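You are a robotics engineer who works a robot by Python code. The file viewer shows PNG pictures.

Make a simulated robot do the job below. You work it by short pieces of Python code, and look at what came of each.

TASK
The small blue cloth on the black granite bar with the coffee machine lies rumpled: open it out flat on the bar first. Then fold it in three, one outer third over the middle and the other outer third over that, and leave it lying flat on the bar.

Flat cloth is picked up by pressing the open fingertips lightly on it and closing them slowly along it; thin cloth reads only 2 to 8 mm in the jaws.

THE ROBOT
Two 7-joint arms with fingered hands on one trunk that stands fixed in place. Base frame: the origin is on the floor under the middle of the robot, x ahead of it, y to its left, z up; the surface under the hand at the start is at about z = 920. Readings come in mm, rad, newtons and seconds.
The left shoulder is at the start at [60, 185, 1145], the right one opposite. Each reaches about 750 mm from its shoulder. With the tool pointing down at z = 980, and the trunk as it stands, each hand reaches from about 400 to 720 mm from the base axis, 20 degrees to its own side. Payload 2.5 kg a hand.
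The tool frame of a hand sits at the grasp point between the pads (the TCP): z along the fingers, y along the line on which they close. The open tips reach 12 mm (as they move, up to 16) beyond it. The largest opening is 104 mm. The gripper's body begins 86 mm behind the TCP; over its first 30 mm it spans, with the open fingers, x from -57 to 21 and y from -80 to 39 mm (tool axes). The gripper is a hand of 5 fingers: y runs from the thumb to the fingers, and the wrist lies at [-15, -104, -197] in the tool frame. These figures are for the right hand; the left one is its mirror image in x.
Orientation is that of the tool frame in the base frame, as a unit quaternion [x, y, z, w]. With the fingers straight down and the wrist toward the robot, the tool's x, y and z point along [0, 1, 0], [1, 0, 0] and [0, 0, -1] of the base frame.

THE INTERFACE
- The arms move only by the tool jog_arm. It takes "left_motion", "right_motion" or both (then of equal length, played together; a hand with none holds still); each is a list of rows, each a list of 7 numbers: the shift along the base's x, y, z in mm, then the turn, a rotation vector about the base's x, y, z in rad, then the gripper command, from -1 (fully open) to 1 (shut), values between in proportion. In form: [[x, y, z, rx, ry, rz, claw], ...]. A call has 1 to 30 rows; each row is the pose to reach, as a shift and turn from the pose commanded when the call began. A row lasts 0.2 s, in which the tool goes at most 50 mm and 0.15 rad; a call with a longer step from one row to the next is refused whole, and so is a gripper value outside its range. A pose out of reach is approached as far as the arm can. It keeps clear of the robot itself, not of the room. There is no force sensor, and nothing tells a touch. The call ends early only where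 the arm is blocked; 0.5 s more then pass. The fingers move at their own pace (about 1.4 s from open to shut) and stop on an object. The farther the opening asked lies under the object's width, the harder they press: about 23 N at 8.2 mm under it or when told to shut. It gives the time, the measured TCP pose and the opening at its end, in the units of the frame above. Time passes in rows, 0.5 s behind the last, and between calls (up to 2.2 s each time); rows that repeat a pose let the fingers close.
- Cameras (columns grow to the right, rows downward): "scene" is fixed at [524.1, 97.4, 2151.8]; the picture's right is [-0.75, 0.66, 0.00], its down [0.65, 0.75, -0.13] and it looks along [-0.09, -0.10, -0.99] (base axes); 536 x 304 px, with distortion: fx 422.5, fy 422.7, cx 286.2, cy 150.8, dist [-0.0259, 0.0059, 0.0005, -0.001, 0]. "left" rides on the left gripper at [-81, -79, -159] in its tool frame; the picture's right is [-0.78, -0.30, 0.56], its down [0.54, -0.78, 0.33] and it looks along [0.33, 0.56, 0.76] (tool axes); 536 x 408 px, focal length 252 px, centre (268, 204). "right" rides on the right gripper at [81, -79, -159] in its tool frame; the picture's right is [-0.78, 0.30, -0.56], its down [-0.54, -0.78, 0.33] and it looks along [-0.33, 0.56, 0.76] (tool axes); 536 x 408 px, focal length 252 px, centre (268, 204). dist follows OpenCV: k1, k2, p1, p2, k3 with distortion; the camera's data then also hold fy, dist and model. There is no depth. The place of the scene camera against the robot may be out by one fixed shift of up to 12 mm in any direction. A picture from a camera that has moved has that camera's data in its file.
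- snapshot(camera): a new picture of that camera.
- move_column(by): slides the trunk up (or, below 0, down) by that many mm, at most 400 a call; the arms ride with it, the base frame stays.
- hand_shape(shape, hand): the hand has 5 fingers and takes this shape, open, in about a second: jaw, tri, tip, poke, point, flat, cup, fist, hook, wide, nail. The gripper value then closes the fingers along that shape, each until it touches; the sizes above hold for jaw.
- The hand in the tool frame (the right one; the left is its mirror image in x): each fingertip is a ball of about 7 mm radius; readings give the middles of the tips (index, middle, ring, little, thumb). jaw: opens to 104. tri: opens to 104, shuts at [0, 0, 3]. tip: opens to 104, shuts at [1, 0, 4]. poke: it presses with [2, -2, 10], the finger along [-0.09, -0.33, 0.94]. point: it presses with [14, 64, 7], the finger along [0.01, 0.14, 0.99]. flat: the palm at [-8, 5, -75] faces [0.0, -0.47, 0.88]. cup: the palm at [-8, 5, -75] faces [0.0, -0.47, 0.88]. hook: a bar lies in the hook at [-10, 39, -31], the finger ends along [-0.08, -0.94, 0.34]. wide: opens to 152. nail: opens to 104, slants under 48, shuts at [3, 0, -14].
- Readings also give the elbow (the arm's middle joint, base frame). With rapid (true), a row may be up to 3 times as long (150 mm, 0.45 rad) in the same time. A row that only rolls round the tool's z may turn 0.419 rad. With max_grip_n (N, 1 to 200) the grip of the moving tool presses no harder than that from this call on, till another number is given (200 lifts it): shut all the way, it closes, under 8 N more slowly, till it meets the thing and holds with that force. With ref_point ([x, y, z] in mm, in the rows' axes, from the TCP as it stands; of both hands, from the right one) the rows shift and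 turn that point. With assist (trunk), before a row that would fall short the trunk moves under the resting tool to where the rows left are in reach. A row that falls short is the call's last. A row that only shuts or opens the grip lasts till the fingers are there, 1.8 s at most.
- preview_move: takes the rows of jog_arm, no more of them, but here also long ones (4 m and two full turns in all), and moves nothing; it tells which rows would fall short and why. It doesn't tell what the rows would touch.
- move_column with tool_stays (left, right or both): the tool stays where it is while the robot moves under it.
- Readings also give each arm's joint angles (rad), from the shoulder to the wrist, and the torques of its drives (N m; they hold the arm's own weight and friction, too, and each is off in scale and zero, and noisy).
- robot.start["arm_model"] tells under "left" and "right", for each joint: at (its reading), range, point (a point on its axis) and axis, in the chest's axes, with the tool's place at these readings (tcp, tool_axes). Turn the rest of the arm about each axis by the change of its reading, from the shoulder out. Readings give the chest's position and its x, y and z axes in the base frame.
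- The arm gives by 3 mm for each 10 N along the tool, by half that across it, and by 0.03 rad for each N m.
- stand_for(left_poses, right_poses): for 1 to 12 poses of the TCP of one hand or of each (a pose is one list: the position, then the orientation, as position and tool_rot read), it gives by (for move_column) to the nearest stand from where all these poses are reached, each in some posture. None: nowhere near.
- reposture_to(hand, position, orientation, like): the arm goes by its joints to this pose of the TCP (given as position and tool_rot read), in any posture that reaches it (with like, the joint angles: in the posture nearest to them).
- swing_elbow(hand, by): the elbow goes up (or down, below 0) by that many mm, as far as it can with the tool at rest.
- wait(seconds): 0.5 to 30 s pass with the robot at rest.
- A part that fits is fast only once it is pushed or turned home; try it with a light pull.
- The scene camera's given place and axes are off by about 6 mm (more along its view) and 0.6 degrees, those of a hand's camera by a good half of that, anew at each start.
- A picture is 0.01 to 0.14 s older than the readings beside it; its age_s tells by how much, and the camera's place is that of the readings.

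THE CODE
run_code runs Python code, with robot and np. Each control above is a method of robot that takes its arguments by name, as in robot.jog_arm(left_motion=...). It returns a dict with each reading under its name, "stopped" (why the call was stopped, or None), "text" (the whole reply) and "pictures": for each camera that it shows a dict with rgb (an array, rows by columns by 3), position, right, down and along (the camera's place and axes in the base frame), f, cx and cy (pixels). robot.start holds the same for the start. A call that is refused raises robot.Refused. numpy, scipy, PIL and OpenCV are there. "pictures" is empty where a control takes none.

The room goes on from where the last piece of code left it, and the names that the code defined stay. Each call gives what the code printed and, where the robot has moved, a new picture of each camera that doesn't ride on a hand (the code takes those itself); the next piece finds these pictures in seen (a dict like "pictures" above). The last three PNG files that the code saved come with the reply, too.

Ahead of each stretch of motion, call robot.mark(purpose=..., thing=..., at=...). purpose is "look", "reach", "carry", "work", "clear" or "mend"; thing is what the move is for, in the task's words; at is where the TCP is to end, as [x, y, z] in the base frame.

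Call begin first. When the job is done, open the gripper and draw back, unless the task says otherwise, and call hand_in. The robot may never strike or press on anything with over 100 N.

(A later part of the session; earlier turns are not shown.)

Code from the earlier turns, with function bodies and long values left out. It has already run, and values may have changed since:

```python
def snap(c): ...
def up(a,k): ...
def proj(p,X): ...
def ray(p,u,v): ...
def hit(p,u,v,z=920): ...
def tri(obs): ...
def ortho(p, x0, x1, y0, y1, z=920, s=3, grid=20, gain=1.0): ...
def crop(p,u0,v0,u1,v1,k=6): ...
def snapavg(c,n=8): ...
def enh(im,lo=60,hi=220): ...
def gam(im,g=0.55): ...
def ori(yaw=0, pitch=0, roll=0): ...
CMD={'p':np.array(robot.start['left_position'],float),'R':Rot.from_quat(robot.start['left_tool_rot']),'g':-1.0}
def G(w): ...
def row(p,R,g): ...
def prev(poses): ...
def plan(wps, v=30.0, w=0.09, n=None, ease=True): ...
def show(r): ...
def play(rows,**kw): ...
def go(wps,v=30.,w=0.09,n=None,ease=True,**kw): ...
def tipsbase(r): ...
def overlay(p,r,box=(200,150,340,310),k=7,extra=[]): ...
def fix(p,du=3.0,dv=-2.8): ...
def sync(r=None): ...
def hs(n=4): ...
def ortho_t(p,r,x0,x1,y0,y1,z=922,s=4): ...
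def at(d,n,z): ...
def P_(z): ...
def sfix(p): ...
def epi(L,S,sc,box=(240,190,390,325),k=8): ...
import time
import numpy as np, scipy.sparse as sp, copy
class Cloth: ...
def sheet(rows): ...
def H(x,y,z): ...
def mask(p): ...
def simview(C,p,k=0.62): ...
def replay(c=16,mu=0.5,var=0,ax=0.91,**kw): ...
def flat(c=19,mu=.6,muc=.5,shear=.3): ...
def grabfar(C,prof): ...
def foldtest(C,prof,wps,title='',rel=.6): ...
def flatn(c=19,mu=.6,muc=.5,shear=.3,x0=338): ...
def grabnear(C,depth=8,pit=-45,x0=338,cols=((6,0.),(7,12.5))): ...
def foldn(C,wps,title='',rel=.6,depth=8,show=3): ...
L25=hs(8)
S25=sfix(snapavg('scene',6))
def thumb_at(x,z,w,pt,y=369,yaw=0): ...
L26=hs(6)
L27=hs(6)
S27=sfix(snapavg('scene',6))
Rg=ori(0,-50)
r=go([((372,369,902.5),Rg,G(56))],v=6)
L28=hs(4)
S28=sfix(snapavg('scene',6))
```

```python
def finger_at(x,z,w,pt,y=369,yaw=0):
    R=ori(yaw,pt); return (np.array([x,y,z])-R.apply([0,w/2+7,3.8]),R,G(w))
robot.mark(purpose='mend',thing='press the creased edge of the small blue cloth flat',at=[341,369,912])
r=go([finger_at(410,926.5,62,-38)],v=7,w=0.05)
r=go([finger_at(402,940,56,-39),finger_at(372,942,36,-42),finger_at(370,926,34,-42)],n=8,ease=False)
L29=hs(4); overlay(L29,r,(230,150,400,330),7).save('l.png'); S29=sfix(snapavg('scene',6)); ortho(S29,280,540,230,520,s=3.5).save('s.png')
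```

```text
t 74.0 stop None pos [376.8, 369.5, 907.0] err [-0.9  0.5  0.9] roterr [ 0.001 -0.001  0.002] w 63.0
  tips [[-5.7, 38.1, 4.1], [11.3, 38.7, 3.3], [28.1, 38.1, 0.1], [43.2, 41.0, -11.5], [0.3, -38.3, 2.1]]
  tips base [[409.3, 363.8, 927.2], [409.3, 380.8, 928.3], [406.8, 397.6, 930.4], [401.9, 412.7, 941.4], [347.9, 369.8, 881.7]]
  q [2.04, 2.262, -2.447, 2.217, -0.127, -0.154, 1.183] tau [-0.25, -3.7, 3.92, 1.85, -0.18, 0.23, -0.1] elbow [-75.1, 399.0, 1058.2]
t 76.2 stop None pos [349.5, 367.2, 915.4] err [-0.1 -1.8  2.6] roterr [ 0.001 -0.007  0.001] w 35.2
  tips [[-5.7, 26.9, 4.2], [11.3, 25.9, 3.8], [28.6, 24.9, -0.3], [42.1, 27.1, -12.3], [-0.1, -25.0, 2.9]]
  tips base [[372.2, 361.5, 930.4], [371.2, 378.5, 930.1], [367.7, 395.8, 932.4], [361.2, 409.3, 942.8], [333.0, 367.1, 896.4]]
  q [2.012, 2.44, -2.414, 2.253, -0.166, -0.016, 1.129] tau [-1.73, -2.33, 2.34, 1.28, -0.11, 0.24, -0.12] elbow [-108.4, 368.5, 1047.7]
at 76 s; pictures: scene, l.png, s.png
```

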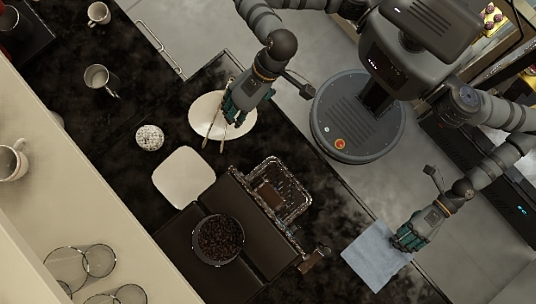

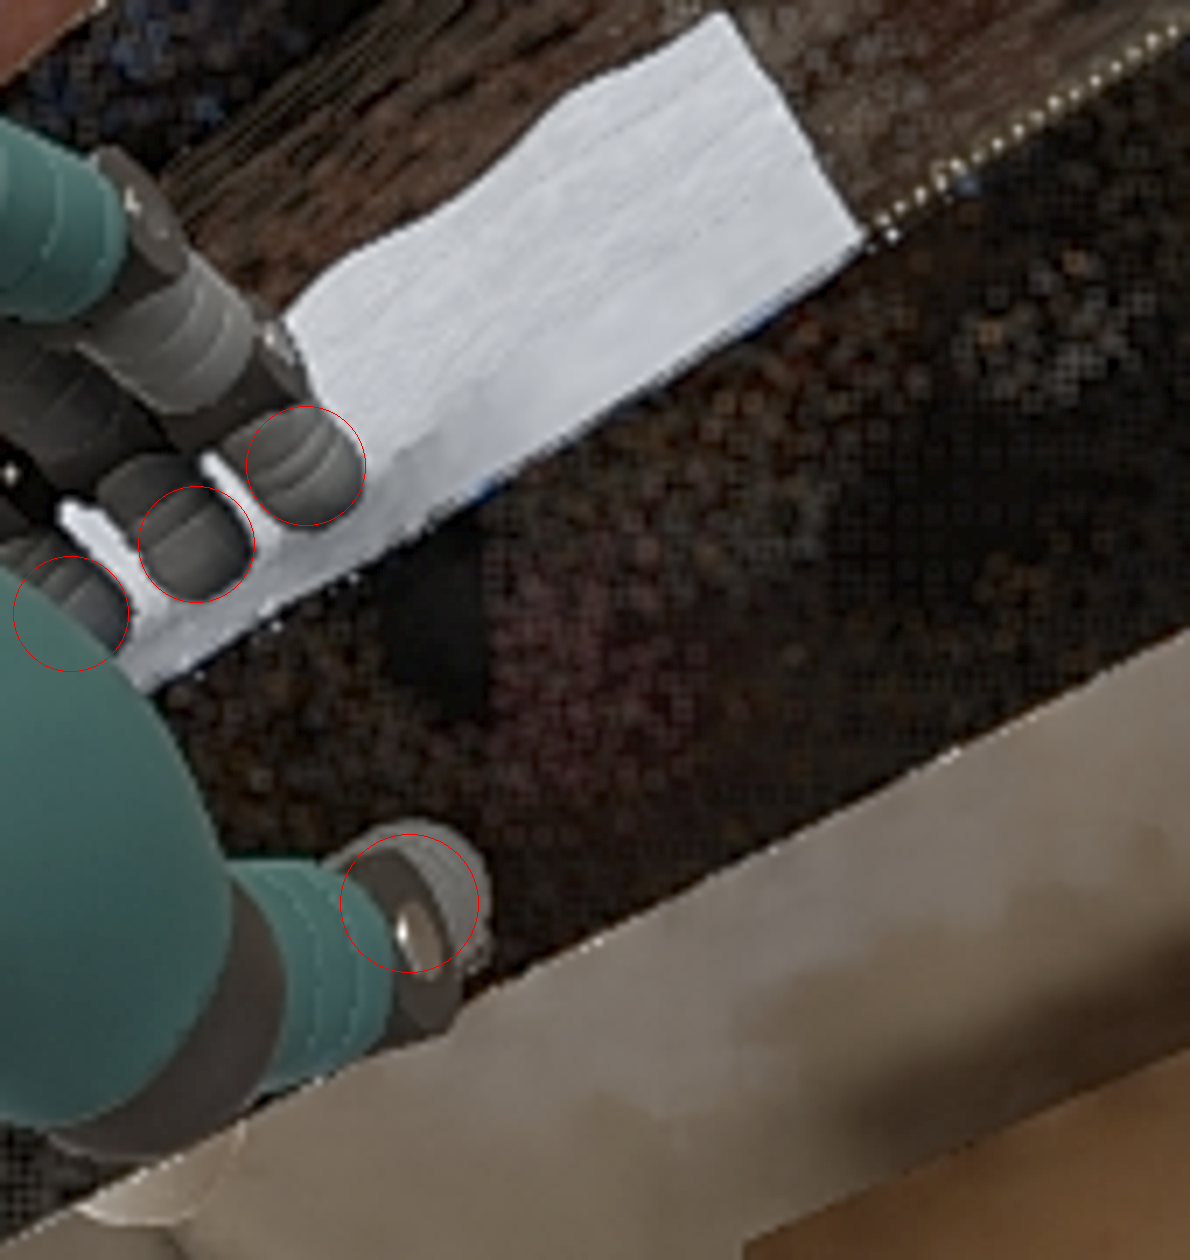

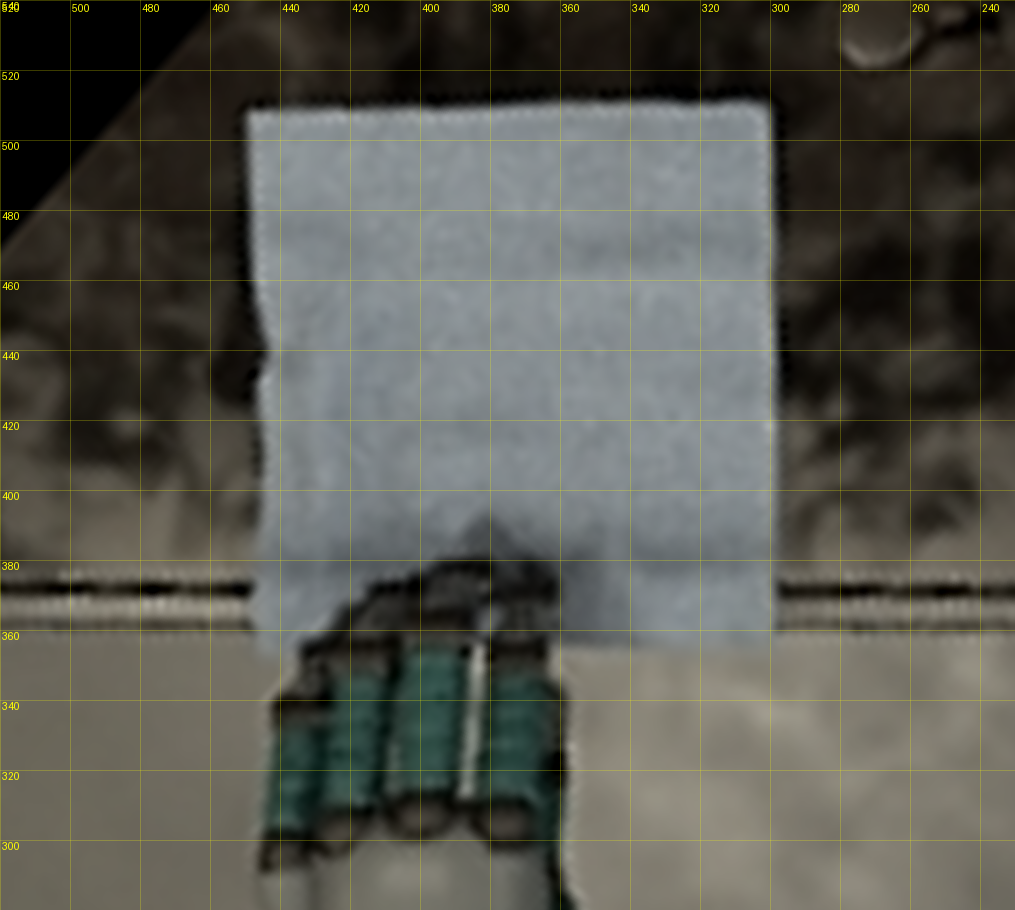

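```python
robot.mark(purpose='reach',thing='near edge of the small blue cloth',at=[365,369,917])
r=go([finger_at(361.5,927,34,-42)],v=4)
r=go([finger_at(364,939,34,-45),thumb_at(342,902,32,-48),thumb_at(350,903,28,-48)],n=6,ease=False)
L30=hs(3); overlay(L30,r,(230,150,400,330),7).save('l.png'); S30=sfix(snapavg('scene',6)); ortho(S30,280,540,230,520,s=3.5).save('s.png')
```

```text
t 77.3 stop None pos [340.4, 368.2, 917.1] err [-0.7 -0.8  3.3] roterr [ 0.001 -0.009  0.001] w 34.3
  tips [[-5.7, 24.9, 3.3], [11.0, 24.1, 3.9], [28.6, 24.9, -0.3], [42.1, 27.1, -12.3], [-0.1, -25.0, 2.9]]
  tips base [[361.0, 362.5, 931.5], [360.8, 379.2, 930.5], [358.5, 396.8, 934.2], [352.0, 410.3, 944.5], [323.9, 368.1, 898.1]]
  q [1.984, 2.468, -2.395, 2.264, -0.168, 0.01, 1.124] tau [-3.07, -2.58, 2.74, 1.11, -0.02, -0.07, -0.08] elbow [-117.3, 365.3, 1048.0]
t 78.9 stop None pos [361.5, 368.5, 920.5] err [-1.1 -0.5 -0.5] roterr [-0.003  0.005 -0.001] w 28.0
  tips [[-7.1, 21.0, 3.9], [10.7, 21.9, 3.7], [27.9, 21.0, -0.9], [42.7, 22.6, -12.1], [0.2, -22.8, 3.0]]
  tips base [[378.5, 361.4, 933.4], [379.0, 379.2, 934.2], [375.0, 396.4, 936.6], [367.8, 411.3, 945.2], [348.4, 368.7, 901.6]]
  q [2.145, 2.503, -2.477, 2.204, -0.192, 0.051, 1.08] tau [-1.27, -3.61, 4.32, 3.39, 0.15, 0.49, -0.01] elbow [-108.2, 358.3, 1020.0]
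at 79 s; pictures: scene, l.png, s.png
```

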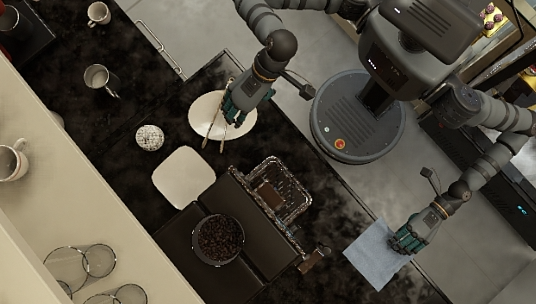

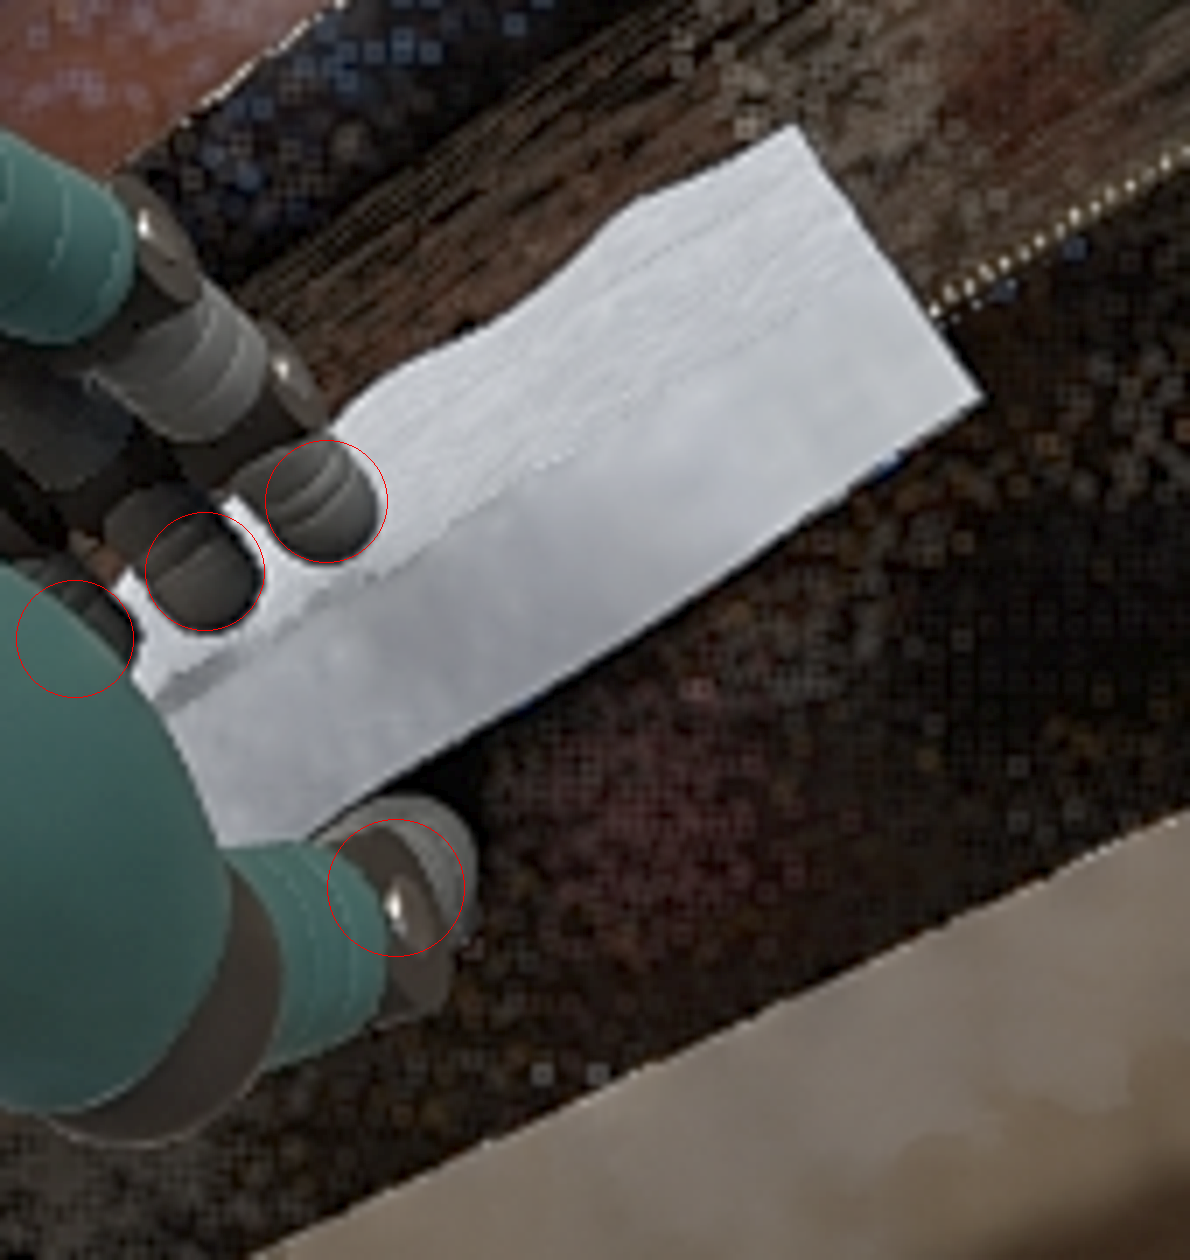

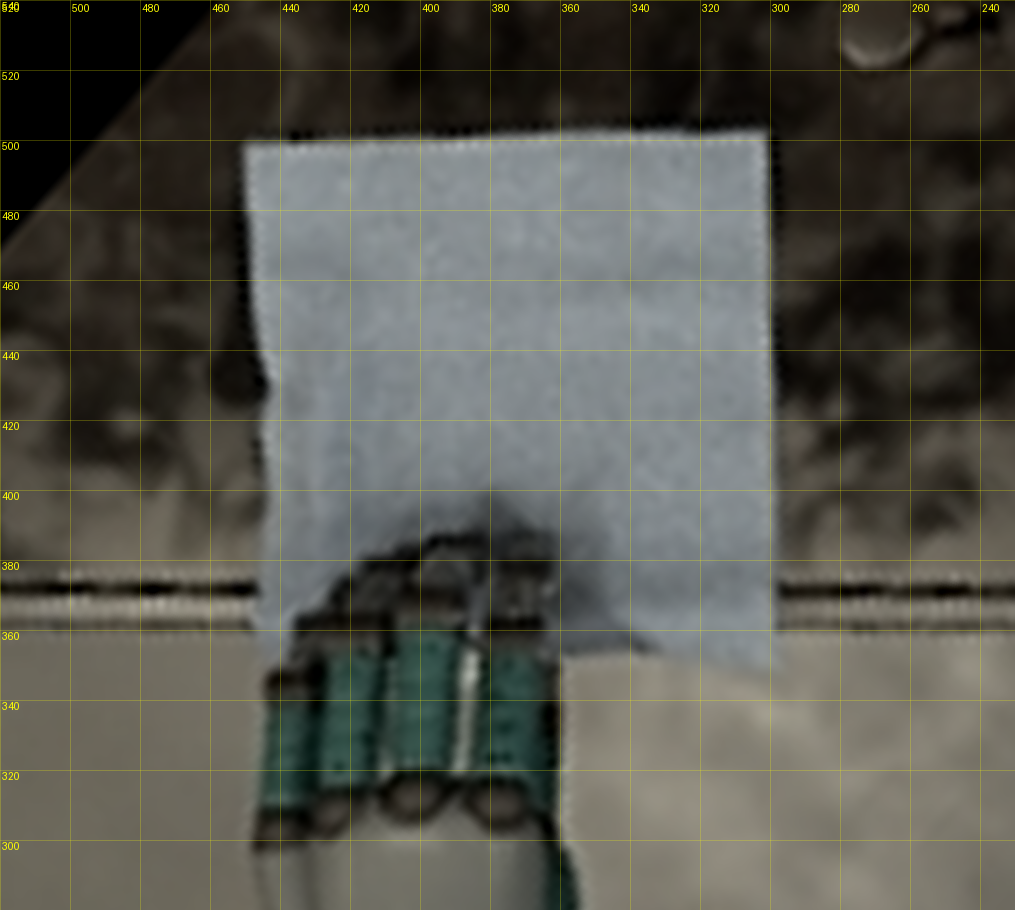

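```python
r=go([thumb_at(354,902,28,-48),thumb_at(353.5,906,28,-48),thumb_at(351,911,28,-48),thumb_at(349,915,28,-48)],n=7,ease=False)
L31=hs(1); overlay(L31,r,(230,150,400,330),7).save('l.png'); S31=sfix(snapavg('scene',6)); ortho(S31,280,540,230,520,s=3.5).save('s.png')
```

```text
t 80.7 stop None pos [360.6, 369.4, 933.7] err [-1.   0.4  0.7] roterr [-0.003  0.005  0.   ] w 27.9
  tips [[-7.1, 21.0, 3.9], [10.7, 21.9, 3.7], [27.9, 21.0, -0.9], [42.7, 22.6, -12.1], [0.2, -22.8, 3.0]]
  tips base [[377.6, 362.3, 946.6], [378.1, 380.1, 947.4], [374.1, 397.4, 949.8], [366.8, 412.2, 958.4], [347.5, 369.5, 914.8]]
  q [2.107, 2.484, -2.431, 2.236, -0.169, 0.03, 1.1] tau [-0.89, -2.95, 4.39, 2.93, 0.07, 0.63, -0.03] elbow [-107.2, 363.4, 1026.6]
at 81 s; pictures: scene, l.png, s.png
```

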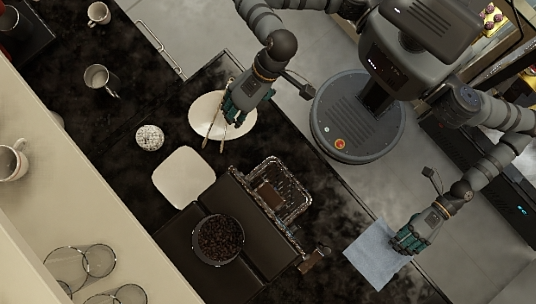

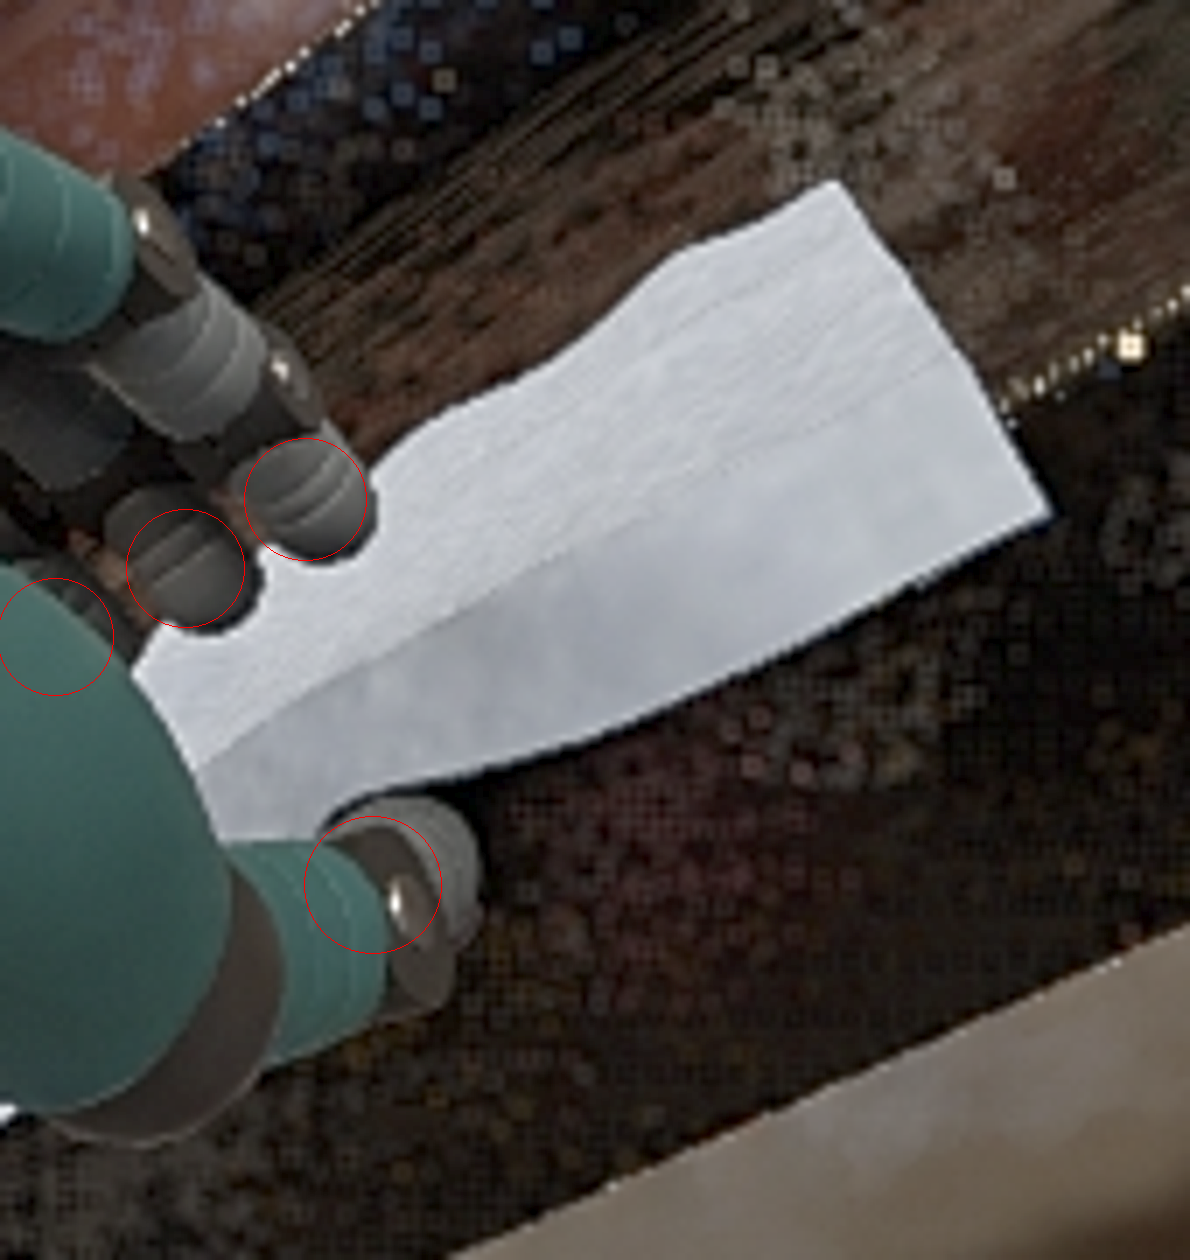

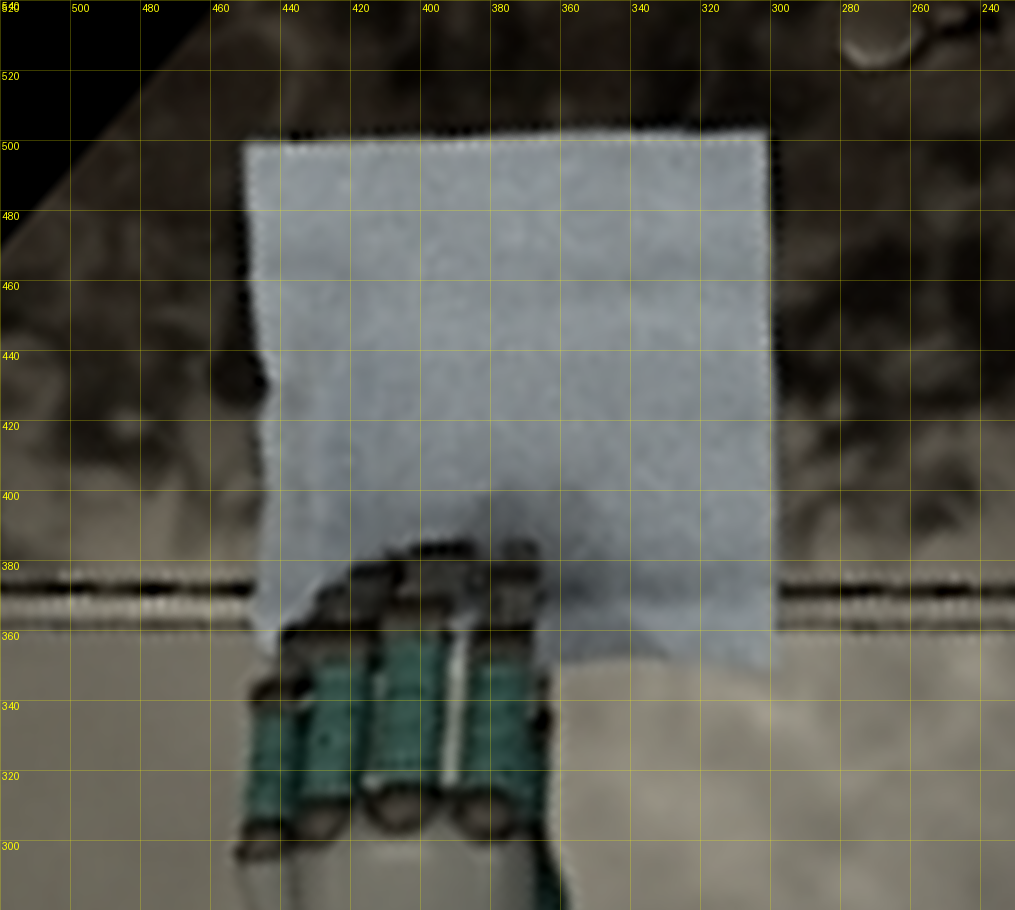

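```python
robot.mark(purpose='work',thing='grip the near edge of the small blue cloth',at=[355,369,926])
rows,_=plan([thumb_at(353,916,20,-48),thumb_at(353,916.5,10,-48),thumb_at(353,922,0,-48)],n=7,ease=False)
r=play(rows+[rows[-1]],max_grip_n=10)
L32=hs(2); overlay(L32,r,(230,150,400,330),7).save('l.png'); S32=sfix(snapavg('scene',6)); ortho(S32,280,540,230,520,s=3.5).save('s.png')
```

```text
t 82.7 stop None pos [354.2, 368.9, 925.2] err [-0.7 -0.1 -0.4] roterr [-0.003  0.005  0.   ] w 15.7
  tips [[-5.6, 10.1, 2.0], [10.9, 12.5, 3.4], [28.1, 10.6, 0.3], [42.9, 12.3, -12.2], [-1.2, -3.8, -0.7]]
  tips base [[362.5, 363.3, 931.3], [365.1, 379.8, 932.1], [361.5, 397.0, 932.8], [353.4, 411.9, 942.4], [351.1, 367.7, 922.9]]
  q [2.105, 2.519, -2.445, 2.229, -0.182, 0.061, 1.082] tau [-0.75, -3.5, 4.27, 3.13, 0.08, 0.61, -0.02] elbow [-117.6, 352.6, 1022.3]
at 83 s; pictures: scene, l.png, s.png
```

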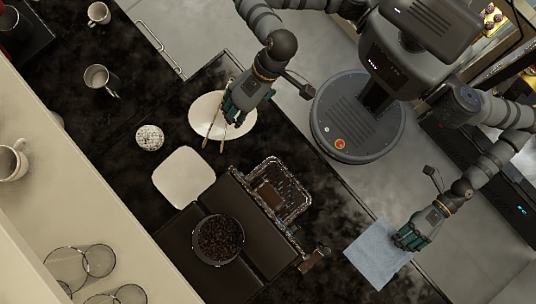

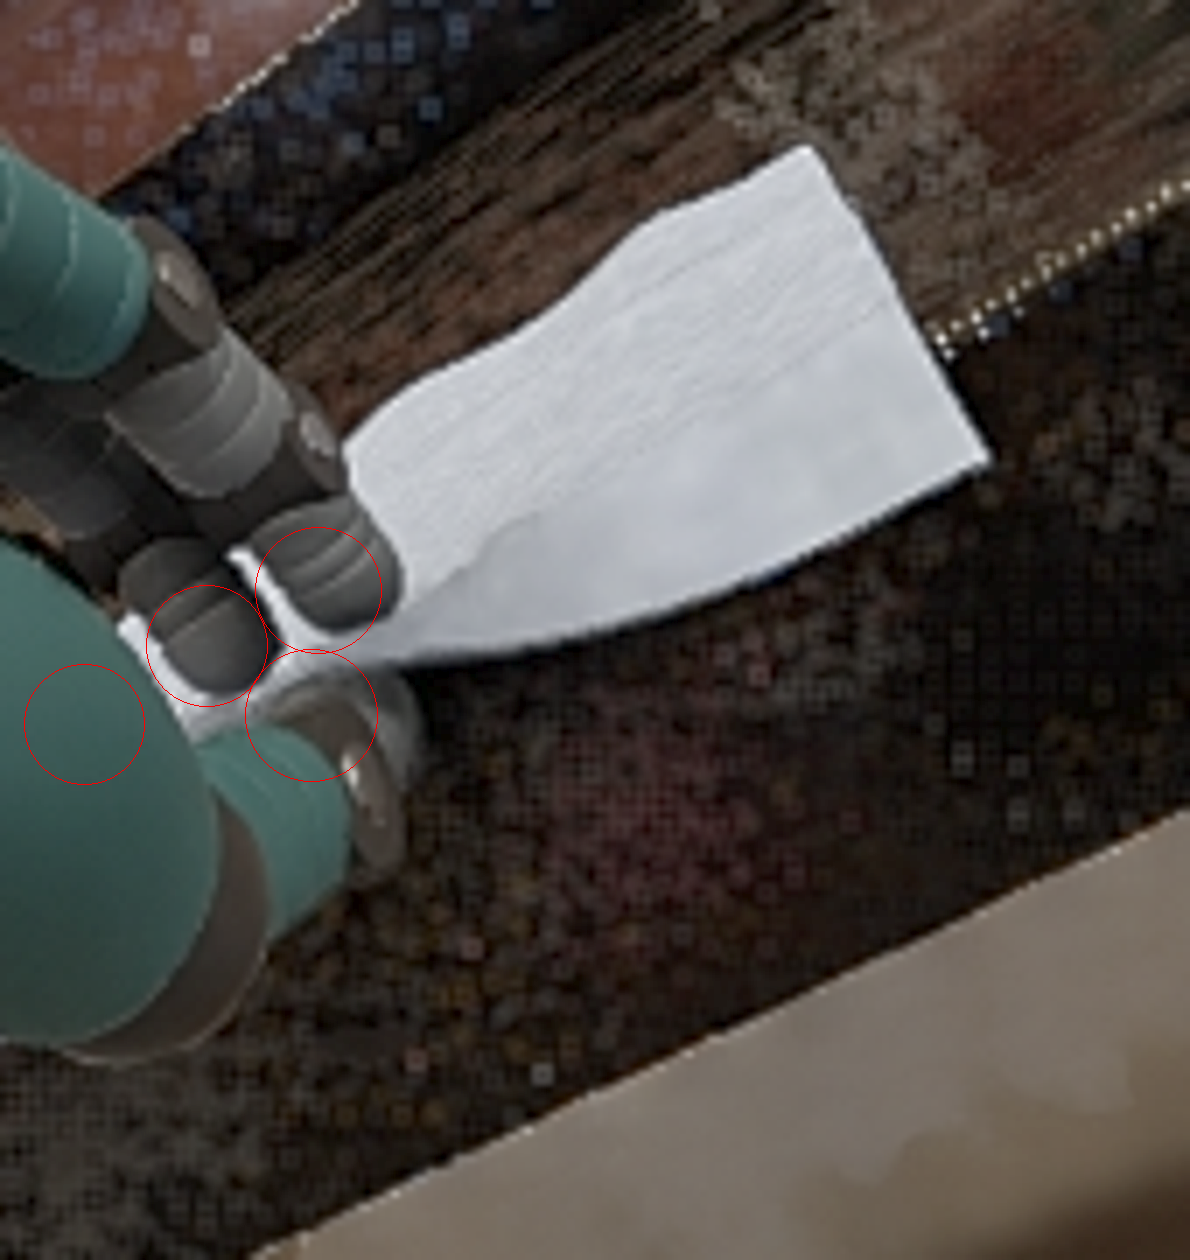

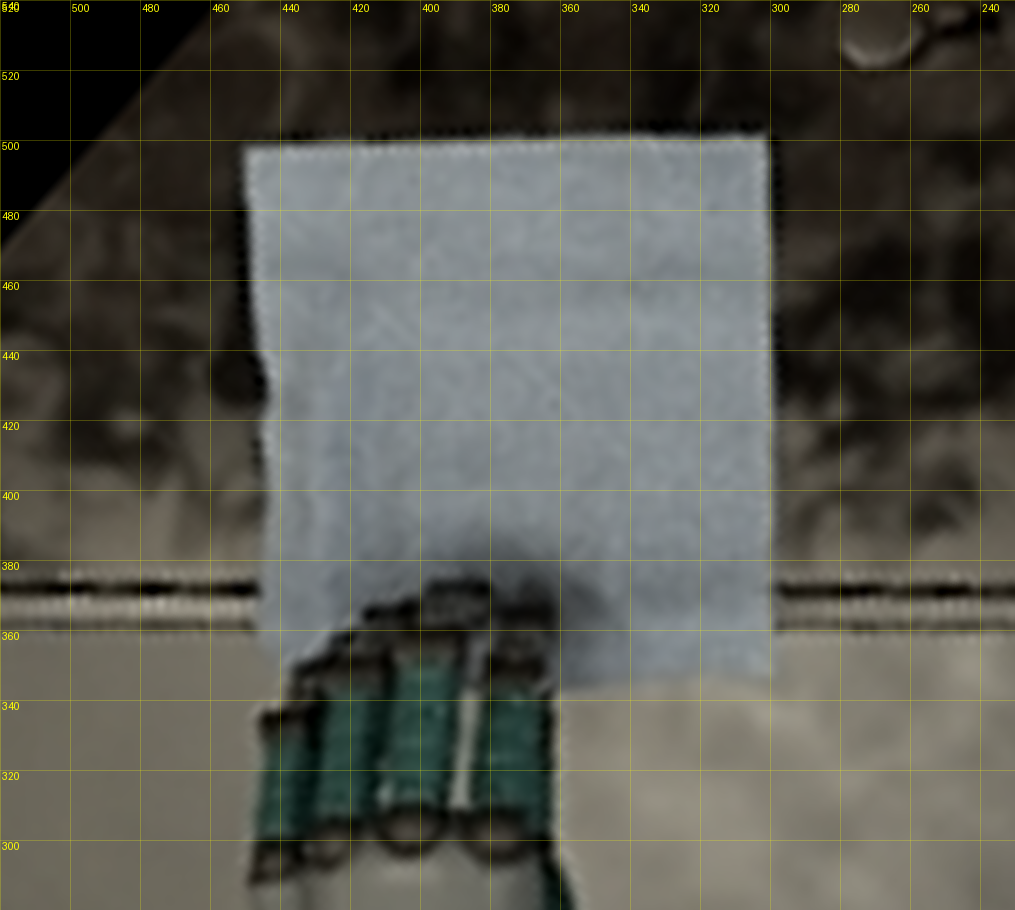

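```python
p=CMD['p'].copy(); Rg=ori(0,-48)
r=play([row(p+[0.5,0,2],Rg,1),row(p+[1,0,4],Rg,1),row(p+[1.5,0,6],Rg,1),row(p+[2,0,8],Rg,1)],max_grip_n=200)
L33=hs(2); overlay(L33,r,(230,150,400,330),7).save('l.png'); S33=sfix(snapavg('scene',6)); ortho(S33,280,540,230,520,s=3.5).save('s.png')
```

```text
t 84.3 stop None pos [355.3, 369.7, 934.0] err [-1.6  0.7  0.4] roterr [-0.003  0.005  0.   ] w 7.8
  tips [[-6.2, 8.2, 2.4], [10.8, 9.0, 2.8], [27.2, 7.0, -0.3], [42.9, 8.2, -12.1], [-0.6, -5.8, 0.6]]
  tips base [[362.6, 363.5, 938.5], [363.4, 380.5, 938.7], [359.8, 396.9, 939.3], [351.9, 412.6, 948.1], [351.8, 369.1, 929.3]]
  q [2.086, 2.498, -2.417, 2.246, -0.164, 0.042, 1.096] tau [-0.42, -3.75, 4.24, 3.04, 0.09, 0.64, 0.02] elbow [-112.7, 358.1, 1033.3]
at 86 s; pictures: scene, l.png, s.png
```

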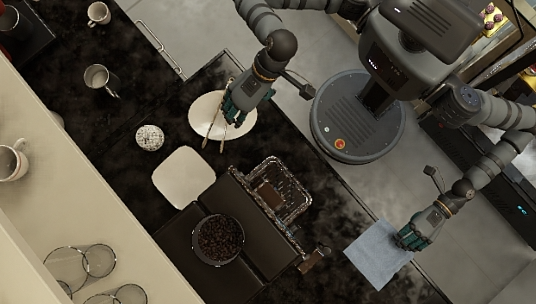

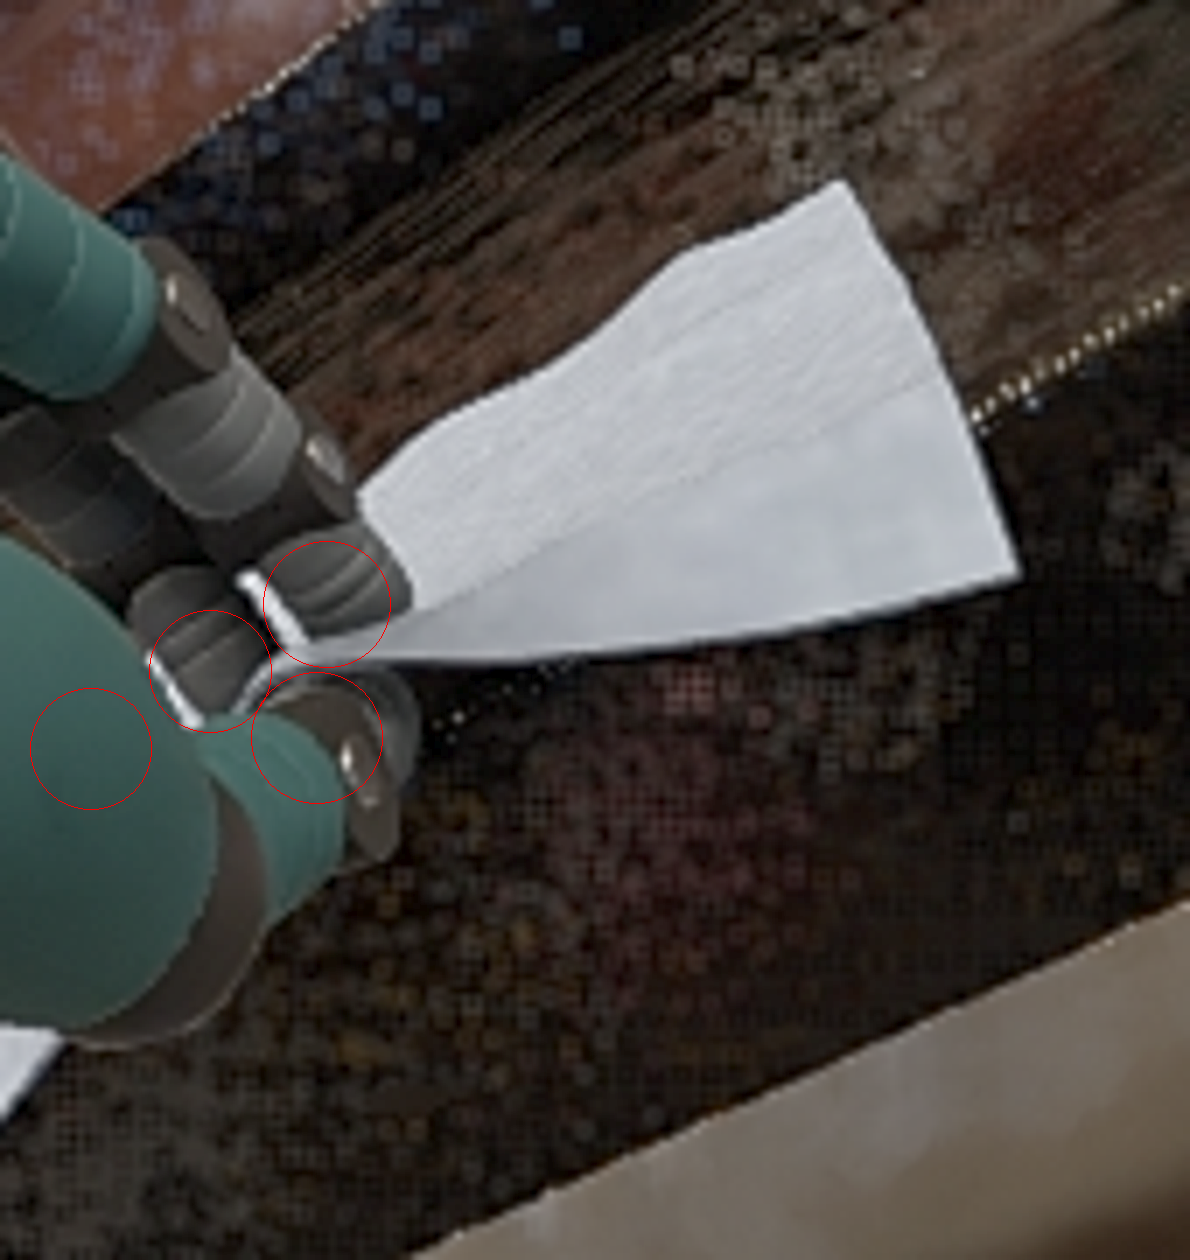

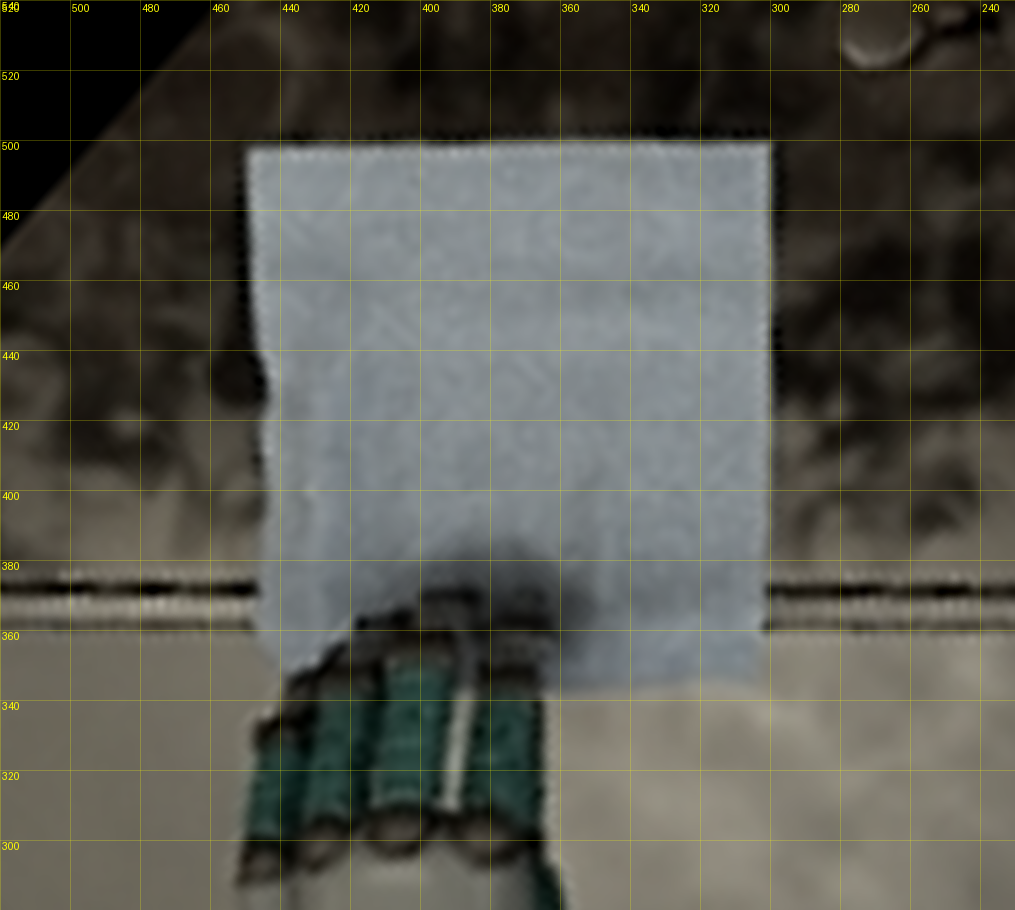

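```python
class Cloth2(Cloth):
    rest_rows={}
    def step(s,pinpos=None,balls=None,ground=True):
        N=s.N;X=s.x.reshape(N,N,3);F=np.zeros((N,N,3));kk=9810*s.c**3/s.h**4
        for i,a in s.rest_rows.items():
            t=X[i+1]-X[i-1];b=np.gradient(X[i],axis=0);n=np.cross(t,b);n/=np.linalg.norm(n,axis=1)[:,None]+1e-9
            w=np.ones((N,1));w[[0,-1]]=.5
            f=kk*w*(-2*np.sin(a/2)*s.h)*n   # a>0: convex on the top side
            F[i-1]+=f;F[i]-=2*f;F[i+1]+=f
        s.v=s.v+s.dt*F.reshape(-1,3)/s.m
        Cloth.step(s,pinpos,balls,ground)
def flat2(c=18,mu=.55,muc=.5,shear=.3,x0=342,crease=45,N=11):
    C=Cloth2(N=N,c=c,mu=mu,muc=muc,shear=shear,L=148,ax=157/148); C.c=c; C.rest_rows={1:np.radians(crease)}; C.x+=[x0,298,0]; return C
def grab2(C,depth=14):
    N=C.N;pins=[];loc=[];hx=157/(N-1)
    for j,tx in ((N//2,2.),(N//2+1,2+C.h)) if N==13 else ((N//2,0.),(N//2+1,C.h)):
        for i in (0,1): pins.append(i*N+j);loc.append((tx,1,2-depth+i*hx))
    C.grab(pins,loc,H(356,370,934),ori(0,-48),T=.4)
def fold2(C,wps,title='',show=3):
    grab2(C); o=[]
    for k,(x,z,pt) in enumerate(wps):
        C.path([(H(x,370,z),ori(0,pt))],70)
        if k>=len(wps)-show: o.append(C.draw(425,373,k=1.0,size=190,title=title))
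    C.rest(.2); C.pins=None; C.rest(.7); o.append(C.draw(425,373,k=1.0,size=190,title='released %.0f %.0f'%(C.x[:C.N,0].mean()-C.x[:,0].min(),C.x[:,0].max()-C.x[:,0].min()))); return o
t=time.time(); rows=[]
for c,N in ((15,11),(18,11),(21,11),(18,13)):
    o=[]
    o+=fold2(flat2(c,N=N),[(370,950,-35),(392,958,-10),(415,952,15),(427,941,30)],f'c{c} N{N} p30')
    o+=fold2(flat2(c,N=N),[(370,950,-25),(392,958,10),(412,950,40),(428,940,50)],f'p50')
    rows.append(o)
sheet(rows).save('s.png'); print(time.time()-t)
prev([((370,370,950),ori(0,-25)),((392,370,958),ori(0,10)),((412,370,950),ori(0,40)),((428,370,940),ori(0,50))])
```

```text
24.232383489608765
every row is in reach
left fingertips at the last pose, as now bent (base frame): [[430.0, 365.0, 933.0], [430.0, 382.0, 933.0], [430.0, 399.0, 937.0], [440.0, 414.0, 943.0], [422.0, 370.0, 945.0]]
at 86 s; pictures: scene, s.png
```

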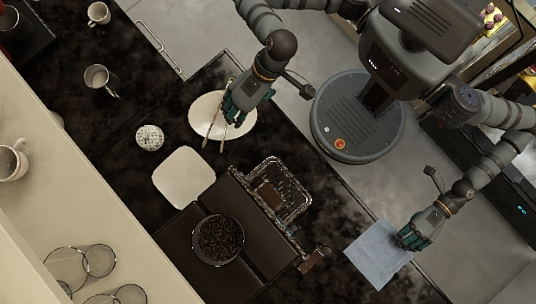

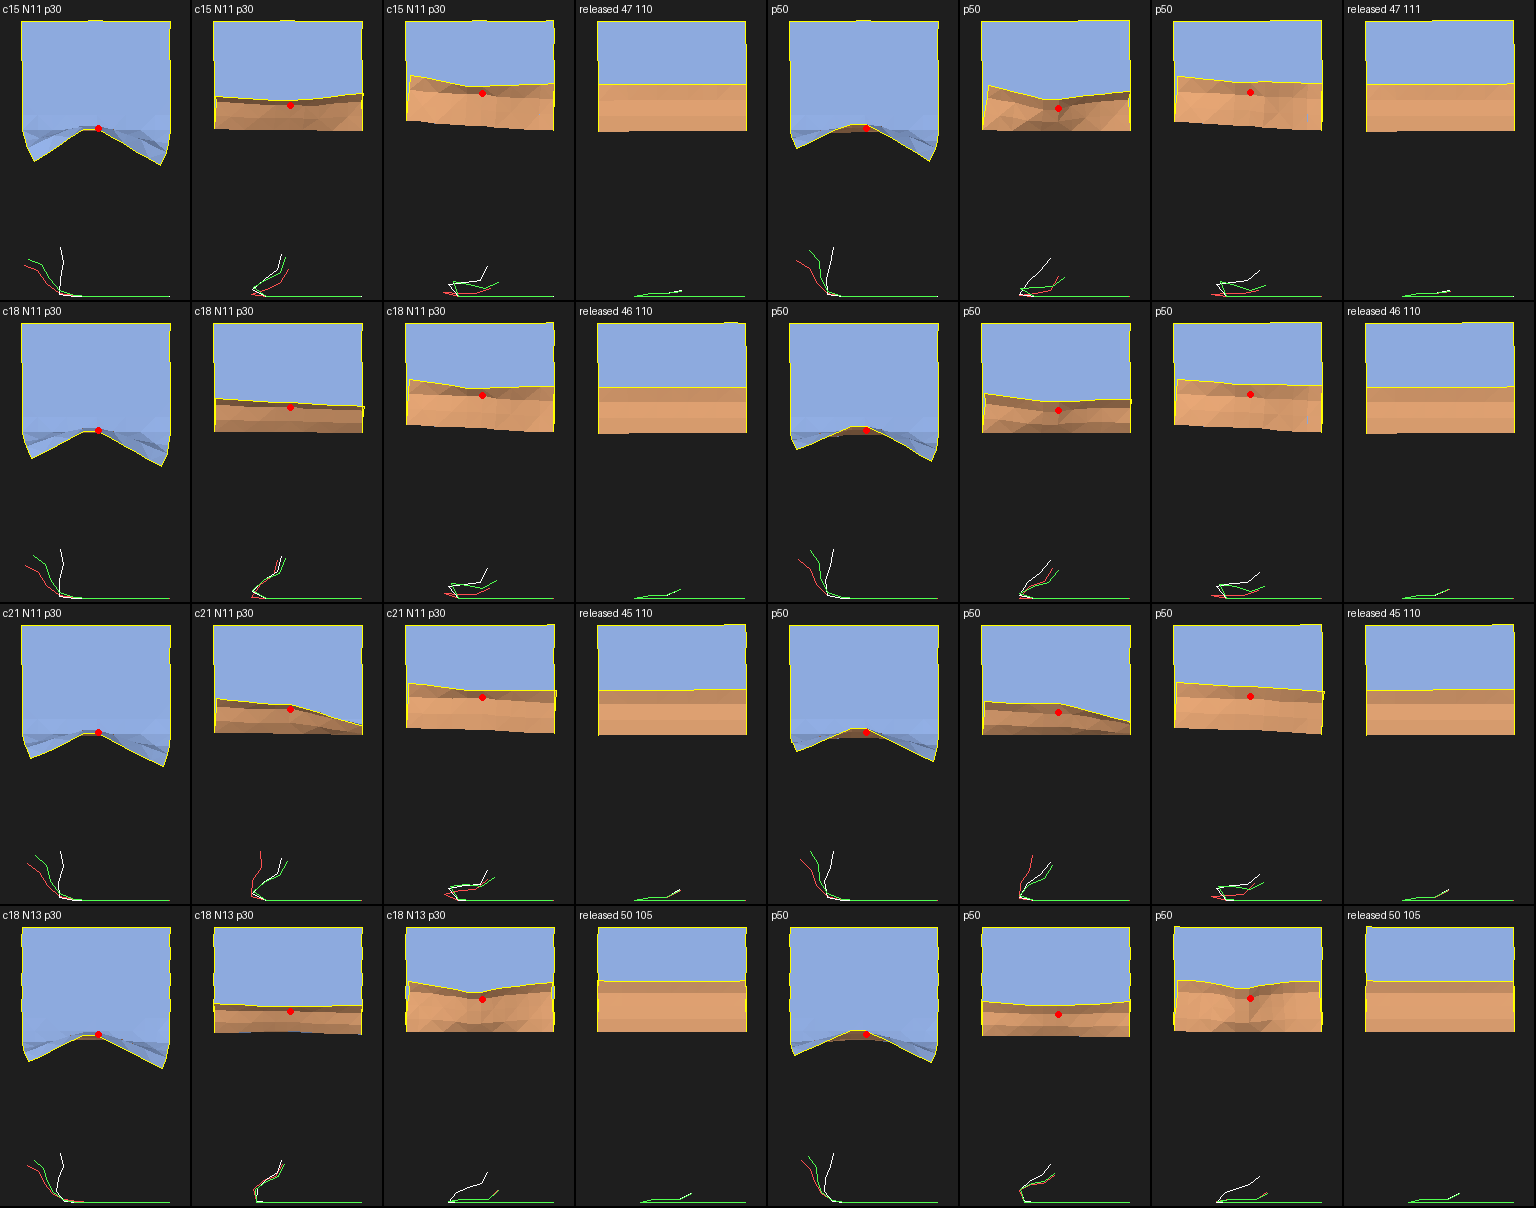

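```python
sync()
robot.mark(purpose='work',thing='fold the near third of the small blue cloth over the middle',at=[427,370,943])
r=go([((370,370,951),ori(0,-33),1),((392,370,959),ori(0,-8),1),((414,370,954),ori(0,15),1),((427,370,943),ori(0,28),1)],v=12,w=0.09)
L34=hs(3); gam(up(L34['rgb'],3),0.7).save('l.png'); S34=sfix(snapavg('scene',6)); ortho(S34,300,540,230,520,s=3.5).save('s.png')
```

```text
t 89.8 stop None pos [428.2, 369.5, 944.6] err [ 1.2 -0.5  1.6] roterr [-0.004 -0.002  0.002] w 0.0
  tips [[-8.9, 8.0, 4.3], [11.2, 3.6, 2.5], [28.1, 2.4, -0.1], [43.5, 3.4, -11.8], [-1.7, -1.8, 1.6]]
  tips base [[433.3, 360.6, 937.1], [430.2, 380.7, 940.7], [430.3, 397.6, 943.5], [436.6, 413.1, 953.3], [425.9, 367.8, 944.0]]
  q [-0.724, 2.208, 0.333, 1.48, 2.098, -1.012, 0.143] tau [8.71, 4.84, 3.86, -2.24, -0.11, 0.35, 0.01] elbow [182.2, 398.9, 1260.3]
at 90 s; pictures: scene, l.png, s.png
```

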